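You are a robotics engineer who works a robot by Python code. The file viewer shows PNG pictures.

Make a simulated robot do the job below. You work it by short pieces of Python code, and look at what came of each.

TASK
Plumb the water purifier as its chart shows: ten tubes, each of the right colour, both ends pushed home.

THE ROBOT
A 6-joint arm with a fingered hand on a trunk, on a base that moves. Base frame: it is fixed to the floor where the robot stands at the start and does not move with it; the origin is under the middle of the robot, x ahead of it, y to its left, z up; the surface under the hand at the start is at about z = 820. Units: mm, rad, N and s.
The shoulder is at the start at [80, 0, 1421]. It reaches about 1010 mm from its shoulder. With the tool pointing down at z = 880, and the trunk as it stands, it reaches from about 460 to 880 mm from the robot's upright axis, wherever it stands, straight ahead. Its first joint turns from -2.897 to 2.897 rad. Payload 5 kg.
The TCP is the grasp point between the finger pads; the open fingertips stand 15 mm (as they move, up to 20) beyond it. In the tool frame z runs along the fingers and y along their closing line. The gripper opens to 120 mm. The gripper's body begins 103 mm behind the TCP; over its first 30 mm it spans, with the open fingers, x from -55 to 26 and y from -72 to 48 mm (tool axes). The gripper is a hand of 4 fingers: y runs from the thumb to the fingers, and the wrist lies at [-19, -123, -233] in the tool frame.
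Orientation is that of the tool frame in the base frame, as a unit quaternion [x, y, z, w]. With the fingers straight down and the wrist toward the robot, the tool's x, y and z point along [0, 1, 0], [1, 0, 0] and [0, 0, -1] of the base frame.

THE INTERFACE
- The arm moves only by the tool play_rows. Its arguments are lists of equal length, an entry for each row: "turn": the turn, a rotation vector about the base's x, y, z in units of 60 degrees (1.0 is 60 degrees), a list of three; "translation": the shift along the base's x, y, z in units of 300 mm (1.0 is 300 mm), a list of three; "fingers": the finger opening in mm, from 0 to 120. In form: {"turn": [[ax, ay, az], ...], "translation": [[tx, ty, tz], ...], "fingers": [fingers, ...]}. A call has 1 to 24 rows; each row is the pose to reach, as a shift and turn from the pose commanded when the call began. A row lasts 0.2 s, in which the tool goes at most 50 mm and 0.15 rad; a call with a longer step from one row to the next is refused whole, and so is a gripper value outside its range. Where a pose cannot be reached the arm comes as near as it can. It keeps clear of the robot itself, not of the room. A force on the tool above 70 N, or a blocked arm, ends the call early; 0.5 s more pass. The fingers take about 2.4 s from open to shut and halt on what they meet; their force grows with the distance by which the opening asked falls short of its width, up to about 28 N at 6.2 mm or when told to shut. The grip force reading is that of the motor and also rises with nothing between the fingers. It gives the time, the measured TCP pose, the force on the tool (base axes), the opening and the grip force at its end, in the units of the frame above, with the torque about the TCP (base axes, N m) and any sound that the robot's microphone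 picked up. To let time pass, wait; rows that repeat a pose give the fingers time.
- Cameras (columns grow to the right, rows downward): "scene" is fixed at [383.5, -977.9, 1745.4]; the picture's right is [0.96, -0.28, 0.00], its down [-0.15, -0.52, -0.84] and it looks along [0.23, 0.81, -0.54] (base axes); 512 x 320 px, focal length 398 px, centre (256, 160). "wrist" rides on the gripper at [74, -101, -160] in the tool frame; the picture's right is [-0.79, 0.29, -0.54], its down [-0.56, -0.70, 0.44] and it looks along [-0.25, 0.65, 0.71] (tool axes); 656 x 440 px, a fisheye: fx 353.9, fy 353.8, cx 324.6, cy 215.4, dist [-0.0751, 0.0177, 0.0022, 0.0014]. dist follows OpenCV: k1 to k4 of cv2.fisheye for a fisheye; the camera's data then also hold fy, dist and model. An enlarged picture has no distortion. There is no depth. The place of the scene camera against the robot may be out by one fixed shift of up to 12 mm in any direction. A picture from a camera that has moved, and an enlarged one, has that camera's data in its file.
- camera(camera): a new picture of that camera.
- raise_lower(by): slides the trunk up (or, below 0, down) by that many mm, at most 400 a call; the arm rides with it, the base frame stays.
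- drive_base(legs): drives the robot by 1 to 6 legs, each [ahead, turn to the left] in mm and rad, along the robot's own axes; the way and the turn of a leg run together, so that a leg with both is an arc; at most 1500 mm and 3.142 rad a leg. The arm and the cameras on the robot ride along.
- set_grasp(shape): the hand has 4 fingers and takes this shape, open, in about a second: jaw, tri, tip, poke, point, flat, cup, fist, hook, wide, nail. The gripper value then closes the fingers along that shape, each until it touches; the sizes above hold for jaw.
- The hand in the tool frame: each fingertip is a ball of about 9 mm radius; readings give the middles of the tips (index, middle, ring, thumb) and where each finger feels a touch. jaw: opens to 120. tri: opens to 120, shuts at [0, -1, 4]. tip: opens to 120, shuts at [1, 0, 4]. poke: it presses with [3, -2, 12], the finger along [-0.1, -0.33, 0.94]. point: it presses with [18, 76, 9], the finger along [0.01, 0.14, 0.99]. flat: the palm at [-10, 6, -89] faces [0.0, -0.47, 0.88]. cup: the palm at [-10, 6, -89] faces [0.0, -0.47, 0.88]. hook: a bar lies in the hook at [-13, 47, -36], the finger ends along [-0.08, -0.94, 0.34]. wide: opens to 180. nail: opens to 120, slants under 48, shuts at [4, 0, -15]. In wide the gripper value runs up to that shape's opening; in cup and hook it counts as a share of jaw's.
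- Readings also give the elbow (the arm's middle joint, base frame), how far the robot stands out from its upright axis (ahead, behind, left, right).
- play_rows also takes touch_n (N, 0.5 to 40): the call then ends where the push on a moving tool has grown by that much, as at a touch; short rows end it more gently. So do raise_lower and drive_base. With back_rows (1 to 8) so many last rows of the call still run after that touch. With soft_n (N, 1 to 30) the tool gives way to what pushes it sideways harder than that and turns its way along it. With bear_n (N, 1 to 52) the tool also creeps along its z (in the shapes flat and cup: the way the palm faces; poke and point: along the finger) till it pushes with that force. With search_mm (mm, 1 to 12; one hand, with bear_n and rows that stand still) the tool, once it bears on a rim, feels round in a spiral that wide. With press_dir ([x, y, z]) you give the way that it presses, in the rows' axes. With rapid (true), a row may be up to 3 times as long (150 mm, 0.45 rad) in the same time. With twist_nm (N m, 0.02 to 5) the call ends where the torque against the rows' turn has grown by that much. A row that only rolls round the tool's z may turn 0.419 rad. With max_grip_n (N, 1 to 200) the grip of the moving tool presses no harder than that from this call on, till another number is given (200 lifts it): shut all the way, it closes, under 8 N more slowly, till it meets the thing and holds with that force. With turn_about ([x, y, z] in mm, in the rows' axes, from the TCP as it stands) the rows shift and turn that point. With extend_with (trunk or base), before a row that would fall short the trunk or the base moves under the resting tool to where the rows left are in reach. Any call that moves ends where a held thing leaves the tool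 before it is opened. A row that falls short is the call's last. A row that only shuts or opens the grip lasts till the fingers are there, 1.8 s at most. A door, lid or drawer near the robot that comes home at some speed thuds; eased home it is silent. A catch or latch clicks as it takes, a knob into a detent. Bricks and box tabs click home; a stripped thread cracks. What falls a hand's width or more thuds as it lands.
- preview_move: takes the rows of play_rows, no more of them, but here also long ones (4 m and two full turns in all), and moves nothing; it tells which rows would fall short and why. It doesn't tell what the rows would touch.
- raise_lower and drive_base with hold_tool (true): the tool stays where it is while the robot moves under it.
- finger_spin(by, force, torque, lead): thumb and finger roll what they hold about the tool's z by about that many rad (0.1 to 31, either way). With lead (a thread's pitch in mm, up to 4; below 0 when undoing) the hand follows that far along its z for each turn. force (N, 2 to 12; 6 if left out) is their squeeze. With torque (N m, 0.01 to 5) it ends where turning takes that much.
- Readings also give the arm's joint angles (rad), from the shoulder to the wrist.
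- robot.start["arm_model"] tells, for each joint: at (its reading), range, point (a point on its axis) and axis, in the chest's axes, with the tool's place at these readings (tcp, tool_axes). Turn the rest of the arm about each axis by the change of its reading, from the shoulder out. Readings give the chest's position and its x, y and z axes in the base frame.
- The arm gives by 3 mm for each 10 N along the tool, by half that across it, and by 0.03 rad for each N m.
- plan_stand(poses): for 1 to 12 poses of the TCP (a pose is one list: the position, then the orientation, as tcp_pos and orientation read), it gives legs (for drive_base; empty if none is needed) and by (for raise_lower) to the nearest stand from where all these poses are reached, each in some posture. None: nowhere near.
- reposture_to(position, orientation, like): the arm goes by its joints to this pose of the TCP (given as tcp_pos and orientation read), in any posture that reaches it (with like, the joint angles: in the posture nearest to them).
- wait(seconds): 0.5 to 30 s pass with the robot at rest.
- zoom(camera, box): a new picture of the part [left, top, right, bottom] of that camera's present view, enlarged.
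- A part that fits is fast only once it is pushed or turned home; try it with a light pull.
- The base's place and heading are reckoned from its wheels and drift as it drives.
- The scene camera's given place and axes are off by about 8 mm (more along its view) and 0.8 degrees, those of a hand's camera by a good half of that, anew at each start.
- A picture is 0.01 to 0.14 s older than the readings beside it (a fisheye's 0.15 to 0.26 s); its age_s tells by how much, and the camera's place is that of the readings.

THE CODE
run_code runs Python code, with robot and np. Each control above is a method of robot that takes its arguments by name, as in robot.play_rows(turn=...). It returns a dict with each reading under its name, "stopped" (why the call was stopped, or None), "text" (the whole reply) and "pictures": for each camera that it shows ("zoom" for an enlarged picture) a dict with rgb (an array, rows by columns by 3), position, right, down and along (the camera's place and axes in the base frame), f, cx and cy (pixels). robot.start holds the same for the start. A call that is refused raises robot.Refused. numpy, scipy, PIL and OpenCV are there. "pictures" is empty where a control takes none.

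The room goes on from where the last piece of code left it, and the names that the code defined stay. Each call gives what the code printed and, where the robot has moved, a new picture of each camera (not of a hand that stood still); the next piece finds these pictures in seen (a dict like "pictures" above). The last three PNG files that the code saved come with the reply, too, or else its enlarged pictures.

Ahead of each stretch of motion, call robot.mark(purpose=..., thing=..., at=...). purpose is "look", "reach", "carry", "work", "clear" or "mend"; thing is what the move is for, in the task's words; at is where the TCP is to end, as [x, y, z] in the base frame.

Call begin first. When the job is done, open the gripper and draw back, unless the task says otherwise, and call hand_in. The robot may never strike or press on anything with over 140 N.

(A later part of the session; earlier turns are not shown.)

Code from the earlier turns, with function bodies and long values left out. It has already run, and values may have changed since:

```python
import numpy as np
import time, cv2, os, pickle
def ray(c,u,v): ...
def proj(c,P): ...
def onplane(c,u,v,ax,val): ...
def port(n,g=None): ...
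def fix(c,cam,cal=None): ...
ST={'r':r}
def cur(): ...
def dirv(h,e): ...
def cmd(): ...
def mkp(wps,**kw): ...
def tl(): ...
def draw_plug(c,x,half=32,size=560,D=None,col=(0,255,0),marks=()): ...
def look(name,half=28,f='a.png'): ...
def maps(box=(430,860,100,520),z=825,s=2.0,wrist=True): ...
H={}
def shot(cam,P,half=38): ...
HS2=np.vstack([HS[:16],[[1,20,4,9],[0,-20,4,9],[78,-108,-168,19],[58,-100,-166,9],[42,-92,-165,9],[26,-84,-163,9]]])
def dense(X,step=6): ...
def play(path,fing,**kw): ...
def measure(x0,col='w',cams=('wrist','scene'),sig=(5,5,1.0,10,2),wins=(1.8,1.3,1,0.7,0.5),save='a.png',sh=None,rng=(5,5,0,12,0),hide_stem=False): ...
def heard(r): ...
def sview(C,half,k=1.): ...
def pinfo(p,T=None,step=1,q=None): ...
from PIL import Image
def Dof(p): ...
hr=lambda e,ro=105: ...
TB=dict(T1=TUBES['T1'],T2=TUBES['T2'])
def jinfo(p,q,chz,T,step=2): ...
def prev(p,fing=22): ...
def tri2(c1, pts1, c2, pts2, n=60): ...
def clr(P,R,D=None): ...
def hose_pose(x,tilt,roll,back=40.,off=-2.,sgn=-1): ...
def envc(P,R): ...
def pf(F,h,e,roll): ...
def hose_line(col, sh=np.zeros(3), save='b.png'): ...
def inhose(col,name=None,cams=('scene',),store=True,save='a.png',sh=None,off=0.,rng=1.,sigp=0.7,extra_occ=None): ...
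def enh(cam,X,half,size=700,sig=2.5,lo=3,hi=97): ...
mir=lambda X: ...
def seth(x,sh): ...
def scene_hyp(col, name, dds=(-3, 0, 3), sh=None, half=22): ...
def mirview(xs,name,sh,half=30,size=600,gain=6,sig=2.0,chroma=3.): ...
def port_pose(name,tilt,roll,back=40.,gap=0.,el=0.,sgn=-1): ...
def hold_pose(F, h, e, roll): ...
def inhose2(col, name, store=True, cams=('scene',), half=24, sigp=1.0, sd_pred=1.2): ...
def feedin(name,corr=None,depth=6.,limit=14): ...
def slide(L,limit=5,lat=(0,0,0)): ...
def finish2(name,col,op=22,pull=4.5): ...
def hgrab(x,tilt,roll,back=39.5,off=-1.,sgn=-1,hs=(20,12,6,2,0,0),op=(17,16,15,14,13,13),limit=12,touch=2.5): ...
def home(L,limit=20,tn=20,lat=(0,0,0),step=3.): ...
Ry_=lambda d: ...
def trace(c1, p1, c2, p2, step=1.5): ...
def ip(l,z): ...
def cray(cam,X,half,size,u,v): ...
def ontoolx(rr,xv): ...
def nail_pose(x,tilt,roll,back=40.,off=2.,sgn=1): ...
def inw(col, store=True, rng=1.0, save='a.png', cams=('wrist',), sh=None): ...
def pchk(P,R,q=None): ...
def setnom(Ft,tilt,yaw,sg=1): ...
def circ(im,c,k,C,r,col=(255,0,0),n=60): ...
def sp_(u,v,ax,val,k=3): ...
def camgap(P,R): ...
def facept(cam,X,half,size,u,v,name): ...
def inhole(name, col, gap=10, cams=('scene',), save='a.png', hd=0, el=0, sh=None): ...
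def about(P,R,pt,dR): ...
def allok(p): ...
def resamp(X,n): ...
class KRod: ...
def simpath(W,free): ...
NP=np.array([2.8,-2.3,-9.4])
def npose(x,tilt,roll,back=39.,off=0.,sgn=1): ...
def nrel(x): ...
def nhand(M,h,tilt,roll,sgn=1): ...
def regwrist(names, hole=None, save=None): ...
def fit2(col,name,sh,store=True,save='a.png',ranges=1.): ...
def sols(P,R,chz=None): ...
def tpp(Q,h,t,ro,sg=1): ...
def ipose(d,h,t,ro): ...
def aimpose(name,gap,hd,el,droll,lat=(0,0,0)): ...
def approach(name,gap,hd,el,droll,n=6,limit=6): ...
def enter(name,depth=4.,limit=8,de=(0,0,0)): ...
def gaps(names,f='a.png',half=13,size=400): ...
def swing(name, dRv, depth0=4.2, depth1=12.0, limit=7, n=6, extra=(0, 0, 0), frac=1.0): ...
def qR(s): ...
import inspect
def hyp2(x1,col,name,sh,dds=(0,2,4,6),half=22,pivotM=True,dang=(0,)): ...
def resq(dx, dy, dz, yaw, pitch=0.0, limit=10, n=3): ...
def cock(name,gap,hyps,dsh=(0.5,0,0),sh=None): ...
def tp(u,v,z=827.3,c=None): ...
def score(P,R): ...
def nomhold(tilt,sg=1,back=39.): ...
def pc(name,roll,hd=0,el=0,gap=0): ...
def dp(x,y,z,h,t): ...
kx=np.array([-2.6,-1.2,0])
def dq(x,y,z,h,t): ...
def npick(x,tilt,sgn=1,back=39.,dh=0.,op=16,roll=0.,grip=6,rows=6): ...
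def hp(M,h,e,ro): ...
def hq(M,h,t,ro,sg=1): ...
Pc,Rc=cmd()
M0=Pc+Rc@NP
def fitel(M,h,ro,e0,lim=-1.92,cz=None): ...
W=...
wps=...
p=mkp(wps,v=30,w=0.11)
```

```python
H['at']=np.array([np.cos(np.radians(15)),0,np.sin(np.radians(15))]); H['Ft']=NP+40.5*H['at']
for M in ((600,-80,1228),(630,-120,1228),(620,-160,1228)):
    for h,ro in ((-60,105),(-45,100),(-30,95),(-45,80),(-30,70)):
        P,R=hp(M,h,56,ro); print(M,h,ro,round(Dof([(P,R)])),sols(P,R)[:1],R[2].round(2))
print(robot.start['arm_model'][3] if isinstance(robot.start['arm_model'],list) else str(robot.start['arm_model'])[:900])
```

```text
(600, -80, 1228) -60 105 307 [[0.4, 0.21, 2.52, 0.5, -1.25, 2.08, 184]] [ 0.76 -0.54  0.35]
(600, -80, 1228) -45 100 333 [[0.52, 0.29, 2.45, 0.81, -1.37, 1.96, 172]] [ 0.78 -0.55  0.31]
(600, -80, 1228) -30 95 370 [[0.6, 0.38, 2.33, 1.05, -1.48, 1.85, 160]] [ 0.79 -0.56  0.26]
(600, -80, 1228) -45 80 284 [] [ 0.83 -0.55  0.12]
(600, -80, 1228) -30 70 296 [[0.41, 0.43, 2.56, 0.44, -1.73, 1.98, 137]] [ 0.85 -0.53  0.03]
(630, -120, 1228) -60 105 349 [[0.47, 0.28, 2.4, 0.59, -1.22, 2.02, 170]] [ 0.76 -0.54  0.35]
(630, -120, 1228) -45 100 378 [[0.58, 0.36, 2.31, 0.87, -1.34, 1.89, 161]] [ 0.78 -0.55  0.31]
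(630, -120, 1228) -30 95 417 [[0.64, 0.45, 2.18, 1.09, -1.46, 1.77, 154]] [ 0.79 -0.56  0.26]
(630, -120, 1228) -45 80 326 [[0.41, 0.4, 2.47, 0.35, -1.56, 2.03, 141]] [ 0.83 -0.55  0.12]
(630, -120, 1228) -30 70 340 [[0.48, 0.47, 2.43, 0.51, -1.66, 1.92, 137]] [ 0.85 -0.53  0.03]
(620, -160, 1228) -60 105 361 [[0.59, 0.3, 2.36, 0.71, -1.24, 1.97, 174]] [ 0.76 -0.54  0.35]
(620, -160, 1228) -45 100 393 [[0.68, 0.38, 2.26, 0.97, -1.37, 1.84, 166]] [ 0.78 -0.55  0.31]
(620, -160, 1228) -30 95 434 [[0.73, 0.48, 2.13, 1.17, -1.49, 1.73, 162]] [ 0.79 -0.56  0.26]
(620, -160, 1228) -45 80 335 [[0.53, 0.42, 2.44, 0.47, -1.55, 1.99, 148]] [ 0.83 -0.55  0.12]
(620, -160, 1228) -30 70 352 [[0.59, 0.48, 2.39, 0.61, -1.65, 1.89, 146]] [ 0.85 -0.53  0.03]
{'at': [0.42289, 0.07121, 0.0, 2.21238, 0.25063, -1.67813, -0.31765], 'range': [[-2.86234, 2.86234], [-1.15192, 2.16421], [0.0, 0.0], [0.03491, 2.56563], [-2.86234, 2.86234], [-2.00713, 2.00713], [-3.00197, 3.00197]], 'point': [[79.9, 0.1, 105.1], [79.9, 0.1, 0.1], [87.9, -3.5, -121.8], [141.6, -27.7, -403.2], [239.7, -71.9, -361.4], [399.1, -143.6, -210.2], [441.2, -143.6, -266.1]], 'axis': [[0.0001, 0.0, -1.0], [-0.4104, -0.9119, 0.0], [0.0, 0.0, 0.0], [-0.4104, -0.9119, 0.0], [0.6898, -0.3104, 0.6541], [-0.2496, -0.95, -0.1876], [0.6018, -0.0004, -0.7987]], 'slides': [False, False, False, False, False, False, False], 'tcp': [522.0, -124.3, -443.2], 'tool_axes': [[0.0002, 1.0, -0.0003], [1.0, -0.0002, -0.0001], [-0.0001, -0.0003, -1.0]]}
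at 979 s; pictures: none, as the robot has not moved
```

```python
wps=[hp((560,90,1248),-2,58,106),hp((605,-60,1248),-22,58,101),hp((625,-145,1225),-36,56,98),hp((630,-140,1150),-32,48,96),hp((640,-105,1040),-22,30,94),hp((665,-55,955),-12,12,95),hp((715,-14,918),-5,3,96),hp(port('b6')-[86,0,0],-3,0,96)]
p=mkp(wps,v=28,w=0.09); print(len(p),allok(p)); pinfo(p,TB,2)
```

```text
32 True
0  [ 521.  227. 1229.] [ 0.08  0.4   2.16  1.47 -1.52  1.65] arm 129 env 250 
2  [ 535.  181. 1236.] [ 0.18  0.4   2.18  1.47 -1.53  1.68] arm 130 env 244 
4  [ 551.  130. 1244.] [ 0.3   0.42  2.19  1.47 -1.53  1.71] arm 133 env 238 
6  [ 567.   78. 1248.] [ 0.4   0.43  2.2   1.44 -1.53  1.73] arm 137 env 233 
8  [ 584.   27. 1248.] [ 0.49  0.44  2.2   1.39 -1.52  1.74] arm 142 env 226 
10  [ 601.  -25. 1248.] [ 0.57  0.45  2.19  1.32 -1.5   1.75] arm 147 env 216 
12  [ 616.  -76. 1241.] [ 0.63  0.44  2.19  1.23 -1.47  1.75] arm 153 env 206 
14  [ 628. -125. 1225.] [ 0.67  0.42  2.19  1.12 -1.43  1.77] arm 160 env 198 
16  [ 634. -134. 1181.] [ 0.68  0.37  2.15  1.1  -1.44  1.75] arm 168 env 193 
18  [ 638. -125. 1128.] [ 0.67  0.33  2.09  1.1  -1.48  1.74] arm 167 env 190 
20  [ 641. -108. 1076.] [ 0.64  0.31  2.    1.11 -1.55  1.75] arm 157 env 172 
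22  [ 647.  -89. 1028.] [ 0.61  0.31  1.9   1.11 -1.62  1.76] arm 143 env 130 
24  [658. -65. 986.] [ 0.55  0.34  1.77  1.1  -1.69  1.78] arm 125 env 95 
26  [675. -39. 949.] [ 0.49  0.4   1.6   1.09 -1.73  1.79] arm 107 env 62 
28  [711. -10. 922.] [ 0.42  0.51  1.35  1.07 -1.74  1.76] arm 102 env 39 
30  [754.   3. 910.] [ 0.37  0.66  1.07  1.04 -1.7   1.7 ] arm 123 env 29 
31  [762.   4. 909.] [ 0.36  0.69  1.01  1.04 -1.69  1.68] arm 129 env 28
at 979 s; pictures: none, as the robot has not moved
```

```python
robot.mark(purpose='carry',thing='white tube to PUMP OUT',at=p[-1][0].round().tolist())
r=play(p[:16],0,max_grip_n=6); tl(); print(r['stopped'],r['wrist_force'],heard(r))
if not r['stopped']: r=play(p[16:]+p[-1:],0,max_grip_n=6); tl(); print(r['stopped'],r['wrist_force'],heard(r))
x=inw('w',save='c.png',rng=1.)
sh=regwrist(['b5','b4'],'b6'); print(sh); x=fit2('w','b6',sh)
```

```text
idx [5.7, 8.0, -13.6] thb [3.3, -11.7, -15.3] touch None None gap 0.0 grip 3.2
None [-0.5, 0.6, -0.4] []
   idx [4.9, 8.0, -14.3] thb [3.3, -11.7, -15.3] touch None None gap 0.0 grip 3.4
None [1.0, 0.2, 0.0] []
held [802.42  -7.03 917.12   2.68  12.23] [(0.87, 110)] sd [0.09 0.82 0.39 1.09 0.51] Ft [ 41.42 -11.67   2.76] tilt 21.7 yaw -11.5 back 42.3 off [-1.1 -1.3  1.9]
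   b5 (0.91, 80) [ 3.52 -0.31  1.78] [0.23 1.93]
   b4 (0.94, 80) [ 2.79 -0.59  1.49] [-1.36  0.1 ]
[ 3.17 -0.19  1.55]
fit [804.77 -11.59 920.62  -6.25  16.29] [(0.86, 91), (0.88, 99)] sd [0.06 0.14 0.09 0.5  0.32] sh [ 3.17 -0.19  1.55] tip-port [-29.79  -7.29  14.36] tilt 13.2 yaw -16.3
at 986 s; pictures: scene, wrist, c.png, a.png
```

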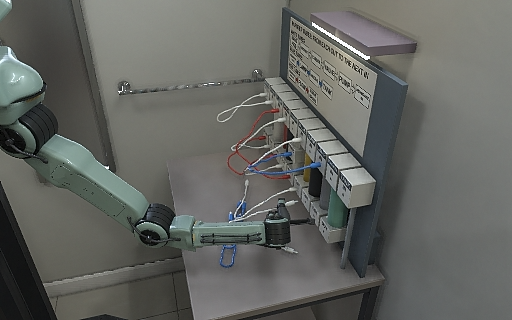

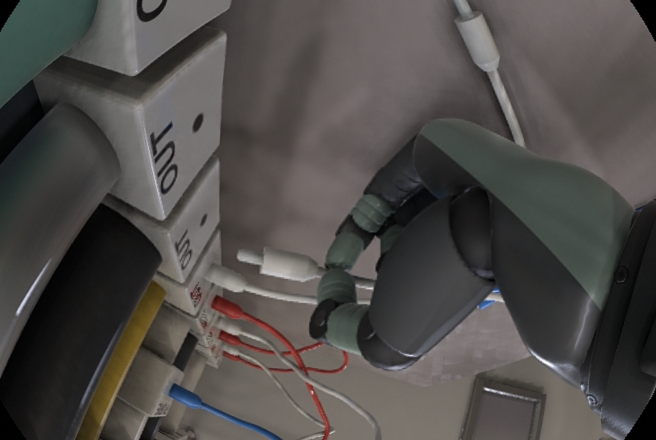

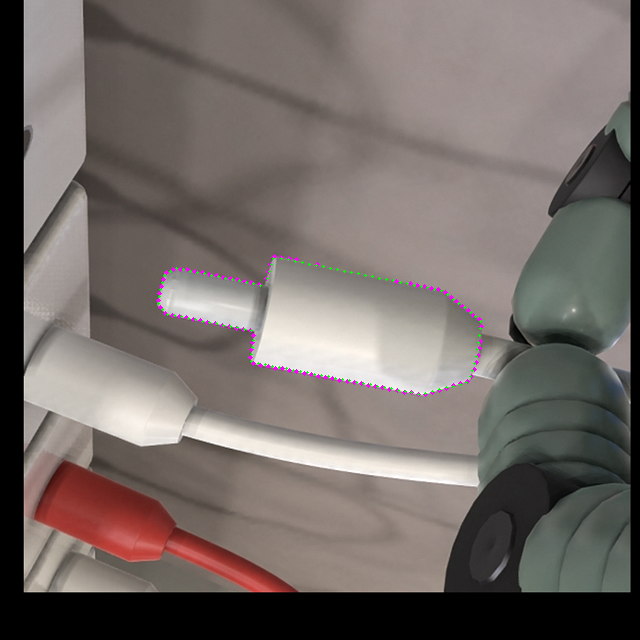

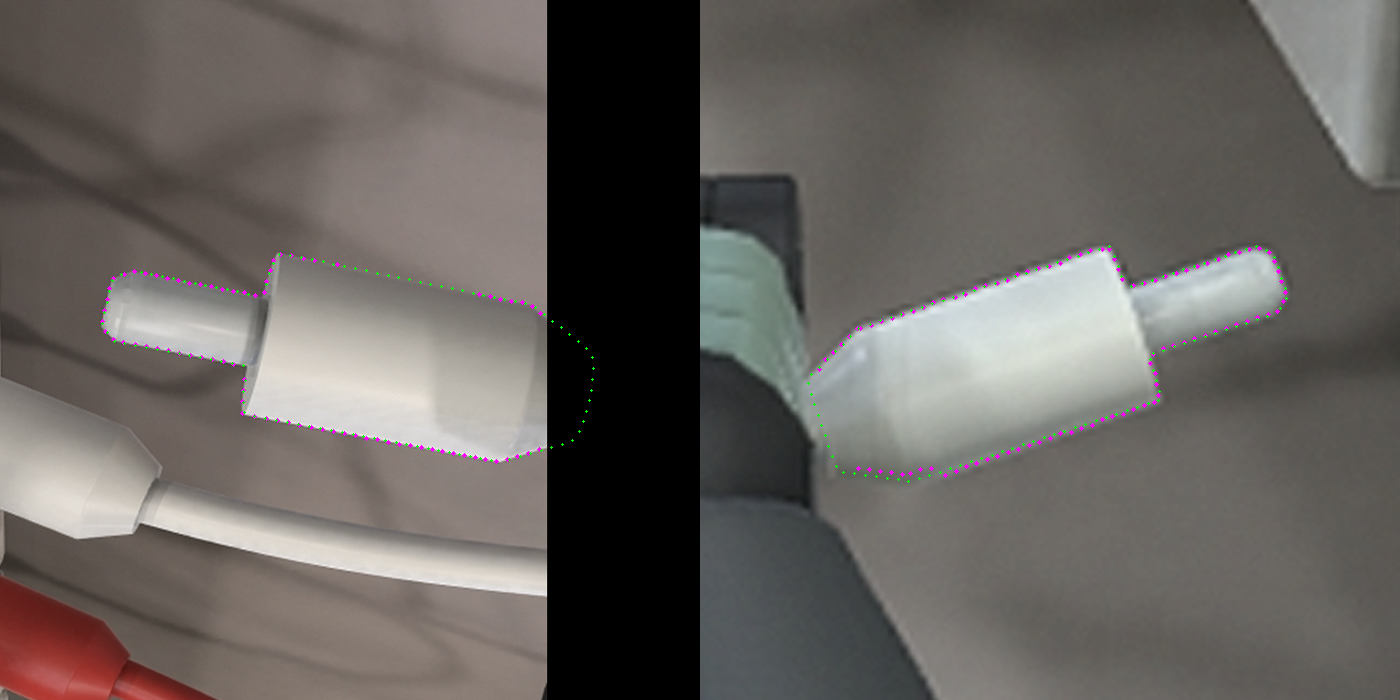

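```python
for hd,el,dr in ((-6,16,0),(-6,8,0),(-8,8,0),(-10,8,0),(-8,8,6),(-10,8,6),(-8,4,0),(-8,8,-6)):
    P1,R1=aimpose('b6',-13.8,hd,el,dr); P1=P1+H['b']; a=dirv(hd,el); P1=P1+np.array([0,a[1],a[2]])*55+[2,0,0]
    W=HS2[:,:3]@R1.T+P1
    print(hd,el,dr,'cam',camgap(P1,R1),'cam pos',W[18].round(),'table %.0f'%(W[:,2]-HS2[:,3]-820).min(),'face %.0f'%(847-W[:18,0]-HS2[:18,3]).min(),pchk(P1+[8,0,0],R1))
```

```text
-6 16 0 cam 10.0 cam pos [ 834. -188.  997.] table 29 face 26 [819.   6. 909.] tubes [416, 276, 297, 159, 143, 105] env -6  [ 0.33  0.94  0.52  1.02 -1.55  1.5 ] D 742
-6 8 0 cam 2.0 cam pos [ 844. -189.  991.] table 31 face 26 [817.   6. 909.] tubes [417, 277, 297, 161, 143, 100] env -16  [ 0.32  1.07  0.27  0.99 -1.55  1.52] D 750
-8 8 0 cam 8.0 cam pos [ 838. -191.  989.] table 31 face 26 [818.   6. 909.] tubes [417, 277, 297, 161, 143, 99] env -10  [ 0.33  0.98  0.48  1.01 -1.58  1.62] D 744
-10 8 0 cam 13.9 cam pos [ 832. -192.  988.] table 30 face 27 [819.   6. 909.] tubes [417, 277, 296, 161, 143, 99] env -4  [ 0.33  0.92  0.58  1.02 -1.58  1.69] D 738
-8 8 6 cam 7.2 cam pos [ 840. -198.  970.] table 23 face 27 [818.   6. 910.] tubes [421, 281, 296, 164, 142, 116] env -11 NO [ 0.34  1.02  0.32  1.09 -1.58  1.52] D 758
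-10 8 6 cam 8.7 cam pos [ 833. -199.  969.] table 22 face 27 [818.   6. 910.] tubes [421, 281, 294, 162, 142, 116] env -5 NO [ 0.34  1.07  0.19  1.12 -1.52  1.47] D 752
-8 4 0 cam 4.3 cam pos [ 843. -192.  985.] table 32 face 24 [817.   6. 909.] tubes [417, 278, 297, 162, 143, 97] env -15  [ 0.32  1.05  0.34  0.99 -1.58  1.63] D 749
-8 8 -6 cam 5.1 cam pos [ 836. -182. 1007.] table 37 face 26 [818.   6. 908.] tubes [413, 273, 298, 157, 144, 82] env -8  [ 0.31  0.91  0.67  0.91 -1.62  1.74] D 731
at 986 s; pictures: none, as the robot has not moved
```

```python
approach('b6',5,-10,8,0)
sh=regwrist(['b5','b4'],None); x=fit2('w','b6',sh,ranges=1.0)
```

```text
path ok True cam 29.0 tubes [411, 265, 287, 147, 136, 101]
   idx [4.9, 8.0, -14.3] thb [3.3, -11.7, -15.3] touch None None gap 0.0 grip 2.5
None [1.1, -1.0, -0.4] []
   b5 (0.94, 79) [ 1.97 -0.37  0.44] [0.67 1.76]
   b4 (0.99, 79) [ 1.5  -0.57 -0.12] [-1.2   0.02]
fit [828.53  -1.6  908.09  -8.2    8.49] [(0.86, 100), (0.9, 92)] sd [0.07 0.14 0.09 0.5  0.3 ] sh [ 1.82  0.63 -0.12] tip-port [-5.69  2.2  -0.01] tilt 15.1 yaw -16.6
at 988 s; pictures: scene, wrist, a.png
```

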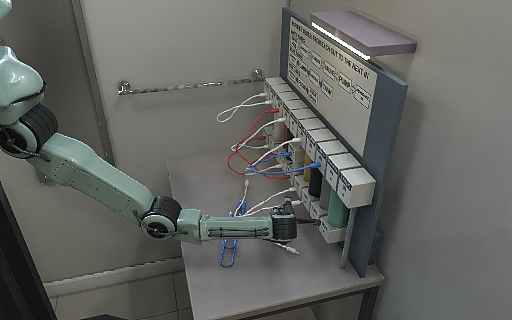

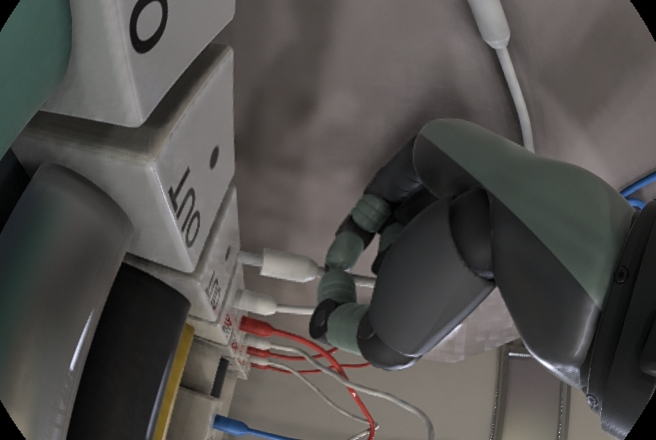

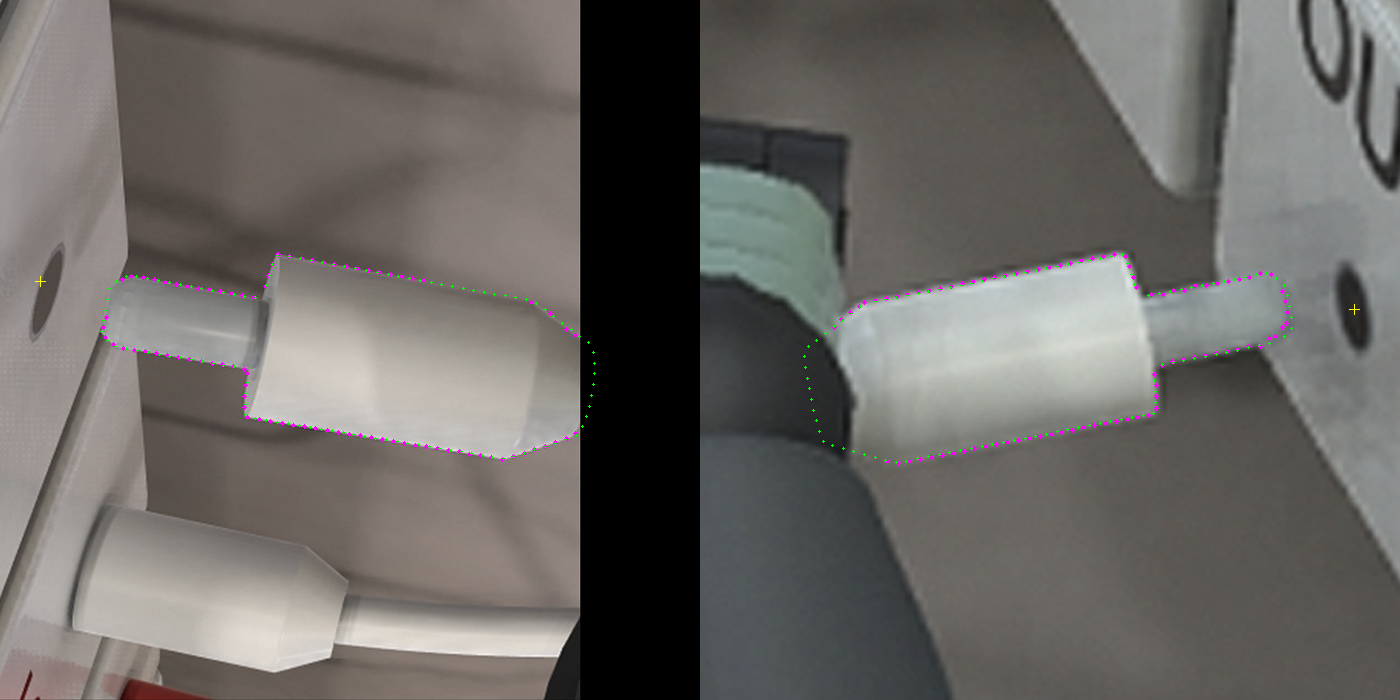

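```python
def holesh(name,sh,X,u,v,half=32,size=700):
    # correct sh so that the port falls on pixel (u,v) of fit2's wrist picture round X
    c=shot('wrist',X,30); c['position']=c['position']+sh; m=proj(c,X)[0]; k=c['f']/np.linalg.norm(X-c['position']); sc=size/(2*half*k); return c,m,sc
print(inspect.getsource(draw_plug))
X=port('b6'); c=shot('wrist',X,14); c['position']=c['position']+sh; m=proj(c,X)[0]; k=c['f']/np.linalg.norm(X-c['position']); sc=600/(2*10*k)
Mx=np.array([[sc,0,300-sc*m[0]],[0,sc,300-sc*m[1]]]); im=cv2.warpAffine(c['rgb'],Mx,(600,600),flags=cv2.INTER_CUBIC)
g=im.astype(float).mean(2); sub=g[150:450,220:380]; th=(np.percentile(sub,2)+np.median(sub))/2; n,lab,st,cen=cv2.connectedComponentsWithStats((sub<th).astype(np.uint8)); j=1+st[1:,4].argmax(); uv=cen[j]+[220,150]; print(uv,st[j])
o,d=ray(c,*((uv-Mx[:,2])/sc)); e=X-o; e=e-(e@d)*d; print('corr',e); sh2=sh+e
cv2.circle(im,(int(uv[0]),int(uv[1])),3,(0,255,0),-1); Image.fromarray(im).save('b.png')
x=fit2('w','b6',sh2,ranges=0.5)
```

```text
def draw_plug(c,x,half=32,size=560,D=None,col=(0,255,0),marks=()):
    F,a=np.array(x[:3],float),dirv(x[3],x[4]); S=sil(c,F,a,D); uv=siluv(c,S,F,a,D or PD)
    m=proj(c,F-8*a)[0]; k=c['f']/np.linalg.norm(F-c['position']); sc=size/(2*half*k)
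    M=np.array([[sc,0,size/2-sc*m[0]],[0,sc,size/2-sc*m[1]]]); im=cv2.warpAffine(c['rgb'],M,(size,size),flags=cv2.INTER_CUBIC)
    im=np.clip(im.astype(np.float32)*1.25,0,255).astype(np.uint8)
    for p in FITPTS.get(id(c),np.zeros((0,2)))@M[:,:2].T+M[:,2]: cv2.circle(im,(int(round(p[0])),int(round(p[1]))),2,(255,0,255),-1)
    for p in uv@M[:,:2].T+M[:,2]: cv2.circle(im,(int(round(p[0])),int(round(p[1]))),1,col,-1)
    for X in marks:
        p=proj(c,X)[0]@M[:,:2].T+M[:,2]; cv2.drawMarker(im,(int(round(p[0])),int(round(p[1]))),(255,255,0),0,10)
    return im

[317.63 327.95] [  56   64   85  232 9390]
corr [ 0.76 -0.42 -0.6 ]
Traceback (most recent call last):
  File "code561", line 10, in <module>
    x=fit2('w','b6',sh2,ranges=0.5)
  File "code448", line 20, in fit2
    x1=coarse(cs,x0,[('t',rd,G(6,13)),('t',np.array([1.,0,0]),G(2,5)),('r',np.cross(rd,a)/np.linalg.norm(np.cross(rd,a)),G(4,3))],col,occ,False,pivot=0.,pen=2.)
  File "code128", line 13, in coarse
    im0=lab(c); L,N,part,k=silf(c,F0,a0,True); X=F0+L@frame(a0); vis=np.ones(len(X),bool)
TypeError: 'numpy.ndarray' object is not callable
at 988 s; pictures: b.png
```

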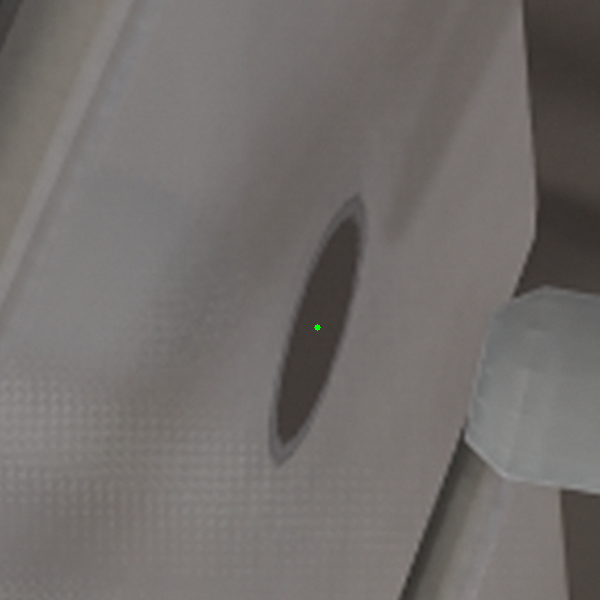

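```python
import linecache,re
def mysrc(name):
    out=[]
    for k_,v_ in list(linecache.cache.items()):
        if k_.startswith('code') and len(v_)>2:
            L_=v_[2]
            for i_,l_ in enumerate(L_):
                if l_.startswith('def %s('%name) or re.match(r'%s\s*=\s*lambda'%name,l_):
                    j_=i_+1
                    while j_<len(L_) and L_[j_].startswith((' ','\t')): j_+=1
                    out.append((k_,''.join(L_[i_:j_])))
    return out
for nm in ('lab','st','cen','sub','th','uv','up','dp','dq','tp','hp','hq','pc','score','idx','res','cock','W','A','B'):
    s_=mysrc(nm); print(nm,[k_ for k_,_ in s_])
print(mysrc('lab'))
```

```text
lab ['code128']
st []
cen []
sub []
th []
uv []
up []
dp ['code525']
dq ['code529']
tp ['code297', 'code517']
hp ['code536']
hq ['code549']
pc ['code519']
score ['code518']
idx []
res []
cock ['code506']
W []
A ['code429']
B []
[('code128', "def lab(c):\n    if 'lab' not in c:\n        L=cv2.GaussianBlur(cv2.cvtColor(c['rgb'].astype(np.float32)/255,cv2.COLOR_RGB2LAB),(0,0),1.0); L[...,0]*=2.55; c['lab']=L\n    return c['lab']\n")]
at 988 s; pictures: none, as the robot has not moved
```

```python
exec(mysrc('lab')[0][1])
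import types
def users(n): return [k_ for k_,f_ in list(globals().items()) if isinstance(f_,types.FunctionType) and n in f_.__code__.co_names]
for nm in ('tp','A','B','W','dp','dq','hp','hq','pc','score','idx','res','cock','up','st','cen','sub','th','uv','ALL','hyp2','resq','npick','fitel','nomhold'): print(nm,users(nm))
def holereg(name,sh):
    X=port(name); c=shot('wrist',X,14); c['position']=c['position']+sh; m=proj(c,X)[0]; k=c['f']/np.linalg.norm(X-c['position']); sc=600/(2*10*k)
    Mx=np.array([[sc,0,300-sc*m[0]],[0,sc,300-sc*m[1]]]); im=cv2.warpAffine(c['rgb'],Mx,(600,600),flags=cv2.INTER_CUBIC)
    g=im.astype(float).mean(2); sb=g[130:470,130:470]; t_=(np.percentile(sb,1.5)+np.median(sb))/2; n,lb,stt,ce=cv2.connectedComponentsWithStats((sb<t_).astype(np.uint8))
    js=[j for j in range(1,n) if stt[j,4]>1500]; j=min(js,key=lambda j:np.linalg.norm(ce[j]-170)); q=ce[j]+130
    o,d=ray(c,*((q-Mx[:,2])/sc)); e=X-o; e=e-(e@d)*d; print('  hole',stt[j],'corr',e); cv2.circle(im,(int(q[0]),int(q[1])),3,(0,255,0),-1); Image.fromarray(im).save('b.png'); return sh+e
x=fit2('w','b6',sh2,ranges=0.5)
```

```text
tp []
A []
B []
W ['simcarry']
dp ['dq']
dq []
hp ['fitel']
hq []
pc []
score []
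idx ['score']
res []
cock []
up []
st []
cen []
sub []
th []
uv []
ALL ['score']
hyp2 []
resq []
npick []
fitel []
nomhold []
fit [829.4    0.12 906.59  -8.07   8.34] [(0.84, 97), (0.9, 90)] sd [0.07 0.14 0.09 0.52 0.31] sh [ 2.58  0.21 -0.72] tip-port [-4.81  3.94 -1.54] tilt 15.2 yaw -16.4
at 988 s; pictures: a.png
```

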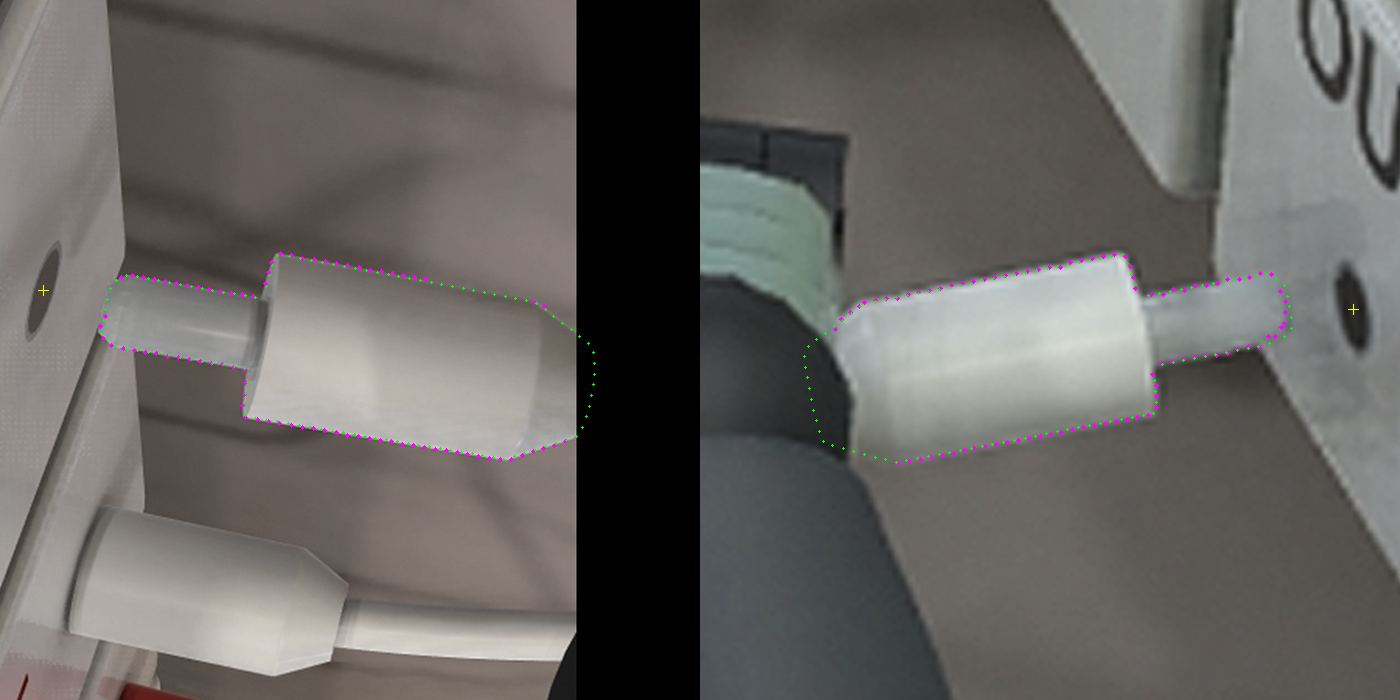

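```python
robot.mark(purpose='work',thing='white tube end into PUMP OUT',at=(cur()[0]+[22,-8,7]).round().tolist())
enter('b6',4.2,limit=6,de=(-0.2,-0.5,0.4))
look('b6',22)
```

```text
idx [4.9, 8.0, -14.3] thb [3.3, -11.7, -15.3] touch None None gap 0.0 grip 2.8
None [-2.3, -0.3, -0.1] []
at 989 s; pictures: scene, wrist, a.png
```

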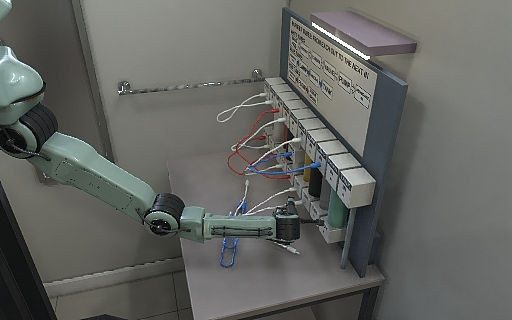

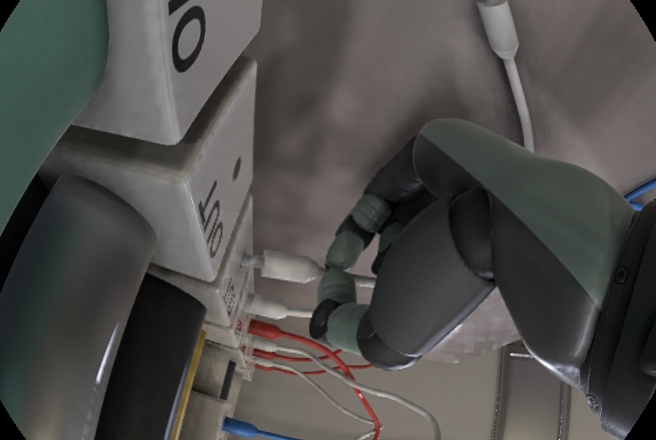

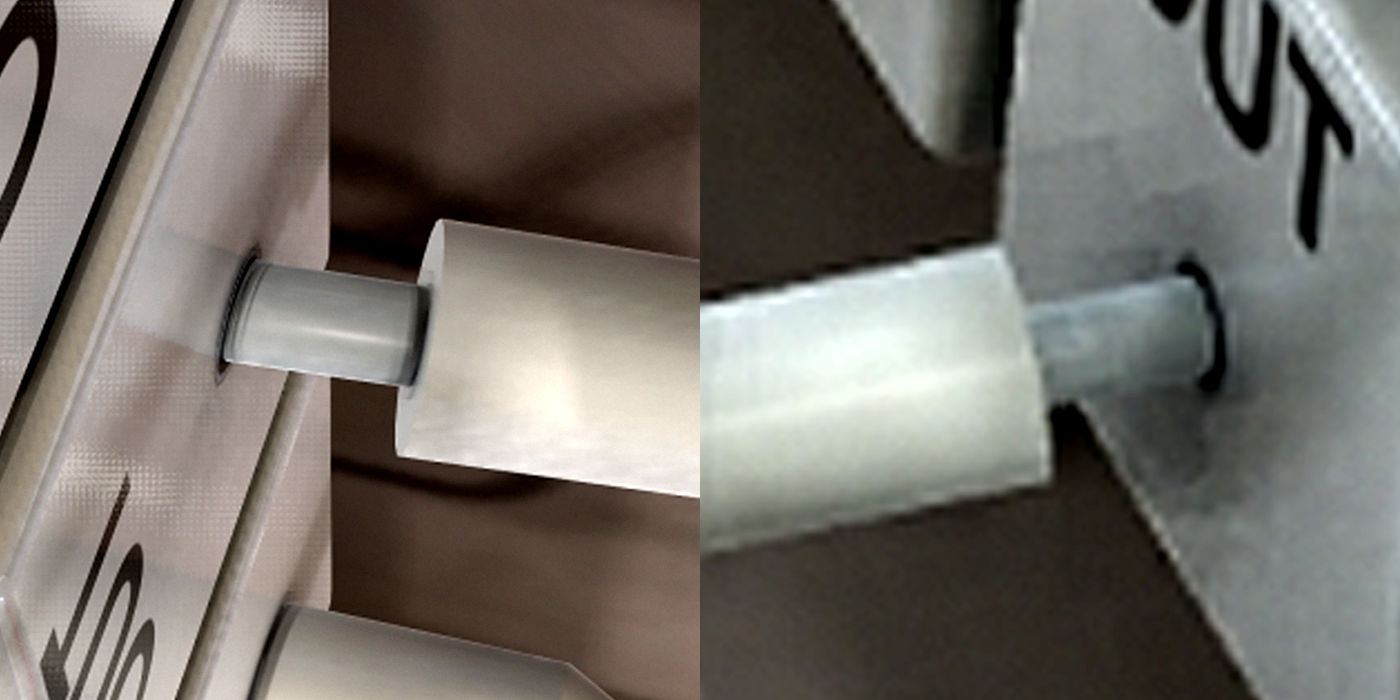

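```python
swing('b6',[0,0,0],4.2,11,limit=6,n=6,frac=0.95)
sh=regwrist(['b5','b4'],None); x=inhole('b6','w',gap=8,cams=('wrist','scene'),sh=sh); nrel(np.r_[x[:3]-sh,0.25,0]); print(ST['r']['wrist_force'])
```

```text
ok True cam [np.float64(21.7), np.float64(21.5), np.float64(21.2), np.float64(20.9), np.float64(19.6), np.float64(19.6)] shift [ 0.   -7.28  7.61] 5.674878769531515
   idx [6.2, 8.8, -13.4] thb [3.3, -10.7, -14.7] touch None None gap 0.0 grip 5.8
None [-3.8, 0.0, 0.2] []
   b5 (0.84, 79) [ 2.81 -0.46  0.56] [0.39 1.85]
   b4 (1.0, 79) [ 2.51 -0.49  0.06] [-0.36 -0.01]
in hole [840.7   -6.67 911.11   4.37  -1.27] [(0.72, 79), (0.78, 77)] sd [0.08 0.18 0.13 0.76 0.54] gap 7.0
  pocket: 39.8 behind, 1.9 to +y, -3.5 above; tilt 23 yaw -7
[-3.8, 0.0, 0.2]
at 991 s; pictures: scene, wrist, a.png
```

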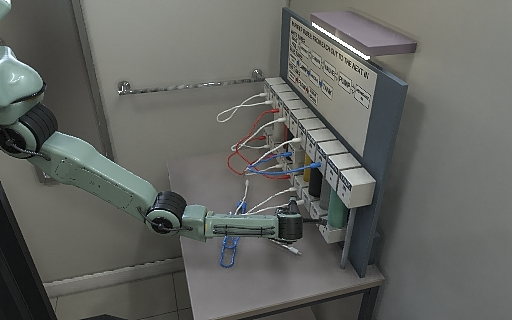

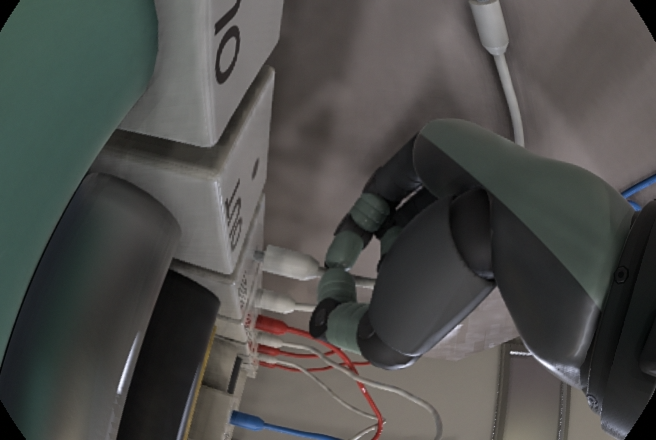

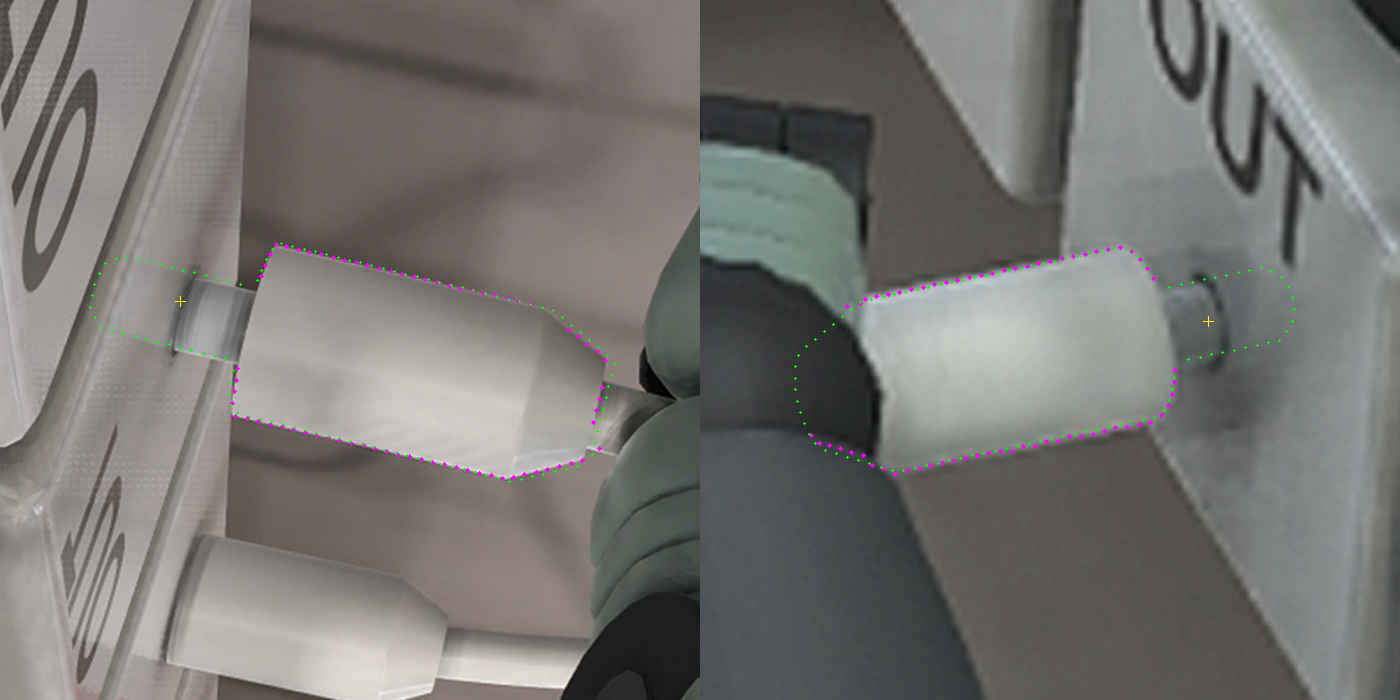

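```python
print(pchk(cmd()[0]+[19,0,0],cmd()[1]),camgap(cur()[0]+[14,0,0],cur()[1]))
ok=home(19,15,18,lat=(0,0.3,0.3),step=2.5); print(ok)
sh=regwrist(['b5','b4'],None); x=inhole('b6','w',gap=1,cams=('wrist',),sh=sh); look('b6',25,'b.png')
```

```text
[820.   5. 911.] tubes [417, 278, 297, 161, 143, 98] env -5  [ 0.33  0.93  0.56  1.02 -1.58  1.68] D 739 12.6
   idx [5.8, 7.7, -13.6] thb [-0.9, -10.6, -15.1] touch [9.8, 1.8, -6.3] None gap 0.0 grip 14.9
 pushed [11.5 -2.  -1. ] F [-10.5, -0.1, 2.0] stopped in row 10 ['heard: snap']
True
   b5 (0.82, 77) [ 3.67 -0.44  0.01] [0.01 1.77]
   b4 (1.0, 79) [ 3.62 -0.4  -0.82] [-0.26 -0.1 ]
in hole [847.99  -5.65 910.42   0.22   1.65] [(0.91, 76)] sd [0.12 0.36 0.17 1.9  0.83] gap -0.3
at 993 s; pictures: scene, wrist, a.png, b.png
```

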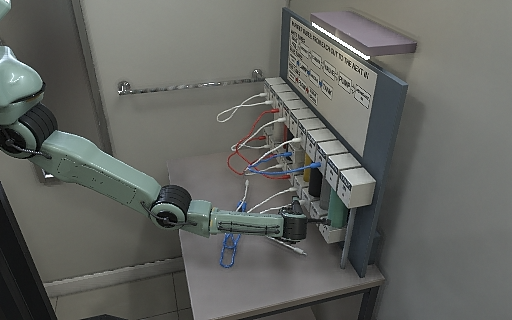

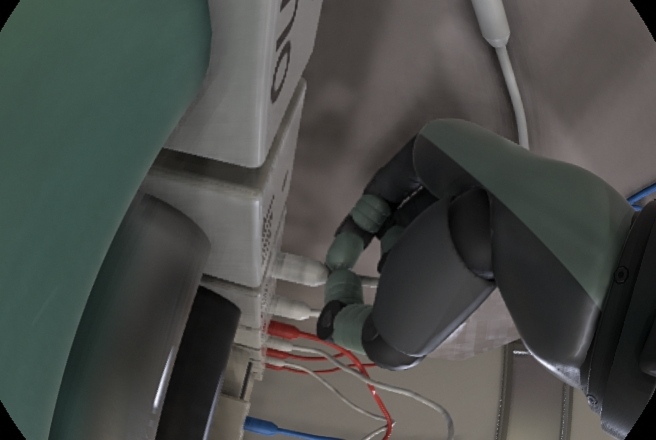

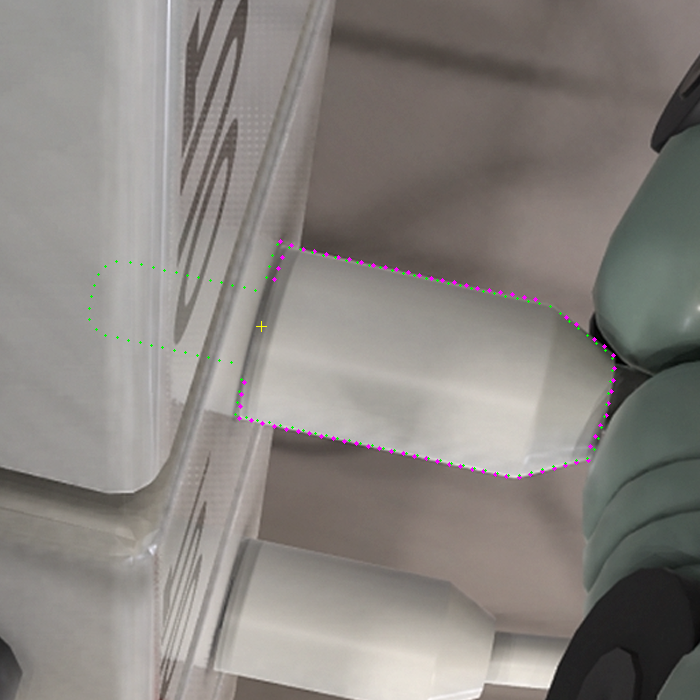

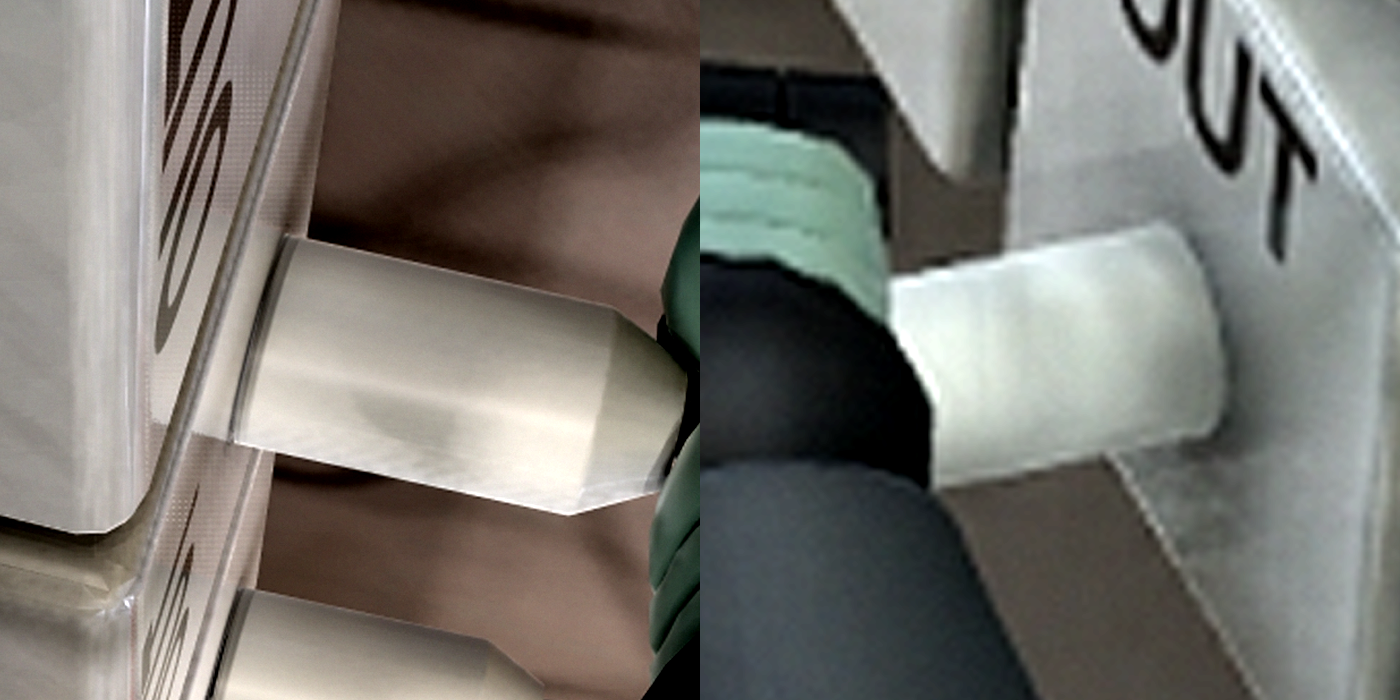

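```python
r=finish2('b6','w',op=22,pull=6)
cS=fix(robot.start['pictures']['scene'],'scene'); print(onplane(cS,301,252,2,827.3),onplane(cS,294,249,2,827.3))
maps((440,900,-300,320),825,1.6,wrist=False)
```

```text
pull [5.83, -0.2, 0.68] [-6.3  1.6 -0.1]
   idx [3.9, 20.7, -15.3] thb [3.0, -22.3, -16.3] touch None None gap 23.7 grip 0.1
 F [-0.2, 0.3, -0.6]
[ 784.2  -147.94  827.3 ] [ 767.15 -129.66  827.3 ]
at 996 s; pictures: scene, wrist, map.png
```

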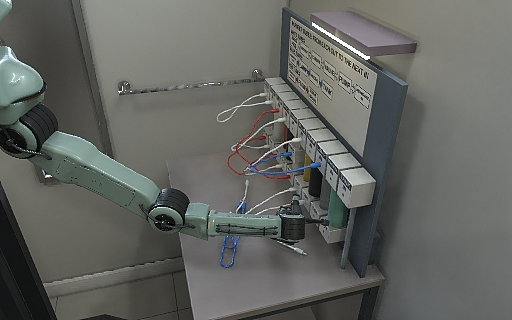

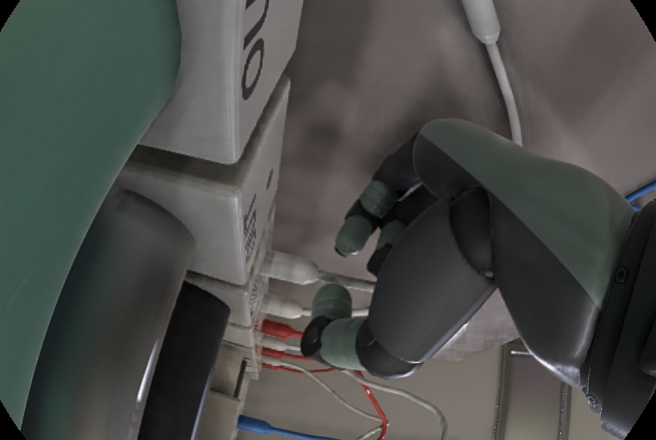

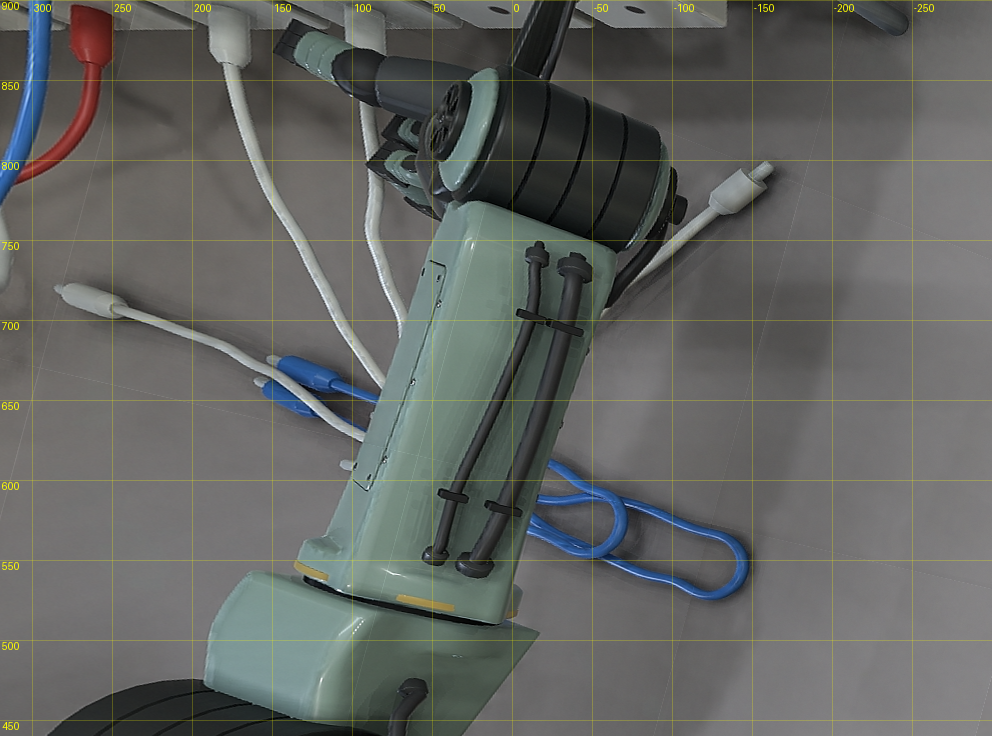

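```python
xF=measure(np.r_[789,-153,827.3,-52,0],'w',cams=('scene',),sig=(5,5,0.3,10,1),save='a.png')
T5p=np.array([(847,-6,910),(817,-6,910),(760,-4,895),(700,5,865),(650,15,838),(635,5,832),(650,-15,828),(700,-55,824),(745,-98,824),(770,-128,827)],float)
T4p=np.array([(847,71,910),(817,71,910),(760,70,897),(700,68,868),(650,62,845),(622,66,838),(625,90,838),(660,145,838),(690,190,826),(708,245,827),(718,280,827)],float)
TC=dict(TB); TC['T5']=T5p[:6]; TC['T4']=T4p
xx=xF.copy(); xx[:3]=xF[:3]-39*dirv(xF[3],0)+kx; xx[4]=0
Pg,Rg,_=npose(xx,48,0,0,0,-1); print(pchk(Pg,Rg),sols(Pg,Rg),clr(Pg,Rg,{k:dense(v) for k,v in TC.items()}))
Pc,Rc=cmd(); zc=Rc[:,2]
wps=[(Pc-zc*22,Rc),(Pc-zc*55+[-12,0,3],Rc),hq((745,-105,900),15,8,68),hq((745,-140,885),65,-22,35),hq((758,-130,868),105,-42,12),(Pg+[0,0,24],Rg)]
p=mkp(wps,v=40,w=0.14); print(len(p),allok(p)); pinfo(p,TC,2)
```

```text
plug [ 787.87 -152.93  827.31  -51.19    0.71] [(0.96, 83)] sd [0.15 0.28 0.3  0.6  0.68]
[ 768. -129.  823.] tubes [422, 286, 330, 146, 187, 83] env -1  [ 0.16  0.32  1.59  0.07 -0.9  -1.15] D 580 [[0.16, 0.32, 1.59, 0.07, -0.9, -1.15, 80]] [422, 286, 330, 146, 187, 83, 26, 95]
30 False
0  [799.  -5. 907.] [ 0.35  0.84  0.74  1.02 -1.64  1.74] arm 96 env 17 T5 2
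2  [769. -48. 905.] [ 0.42  0.83  0.78  0.97 -1.75  1.67] arm 118 env 30 
4  [757. -69. 900.] [ 0.42  0.93  0.67  0.79 -1.81  1.43] arm 88 env 32 
6  [746. -89. 896.] [ 0.4   1.01  0.61  0.6  -1.84  1.21] arm 64 env 16 
8  [ 741. -102.  892.] [ 0.37  1.12  0.43  0.41 -1.79  0.97] arm 39 env 0 
10 NO [ 741. -111.  889.] [ 0.32  1.34  0.03  0.24 -1.59  0.71] arm 19 env -9 
12 NO [ 741. -120.  886.] [ 0.27  1.18  0.41  0.08 -1.8   0.57] arm 7 env -16 T6 20
14 NO [ 741. -129.  883.] [ 0.22  1.46  0.03 -0.07 -1.42  0.4 ] arm 11 env -24 T6 17
16  [ 740. -138.  880.] [ 0.16  1.29  0.16 -0.22 -1.54  0.22] arm -12 env -19 T6 -19
18 NO [ 742. -144.  876.] [ 0.22  1.22  0.03 -2.85 -2.01  3.  ] arm 32 env -4 T6 -38
20 NO [ 748. -142.  872.] [ 0.13  1.49  0.03 -2.76 -2.01  3.  ] arm 23 env 3 T6 -35
22 NO [ 754. -140.  868.] [ 0.03  1.27  0.53 -2.66 -1.84  2.9 ] arm 28 env 14 T6 -34
24  [ 760. -138.  863.] [ 0.04  0.57  1.43 -0.41 -1.37 -0.61] arm 115 env 28 T6 -33
26  [ 764. -134.  856.] [ 0.08  0.44  1.57 -0.24 -1.17 -0.83] arm 101 env 32 T6 14 T5 30
28  [ 768. -130.  848.] [ 0.15  0.35  1.63  0.01 -1.   -1.09] arm 92 env 24 T5 27
29  [ 768. -129.  847.] [ 0.16  0.34  1.64  0.06 -0.97 -1.14] arm 90 env 23 T5 27
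at 996 s; pictures: a.png
```

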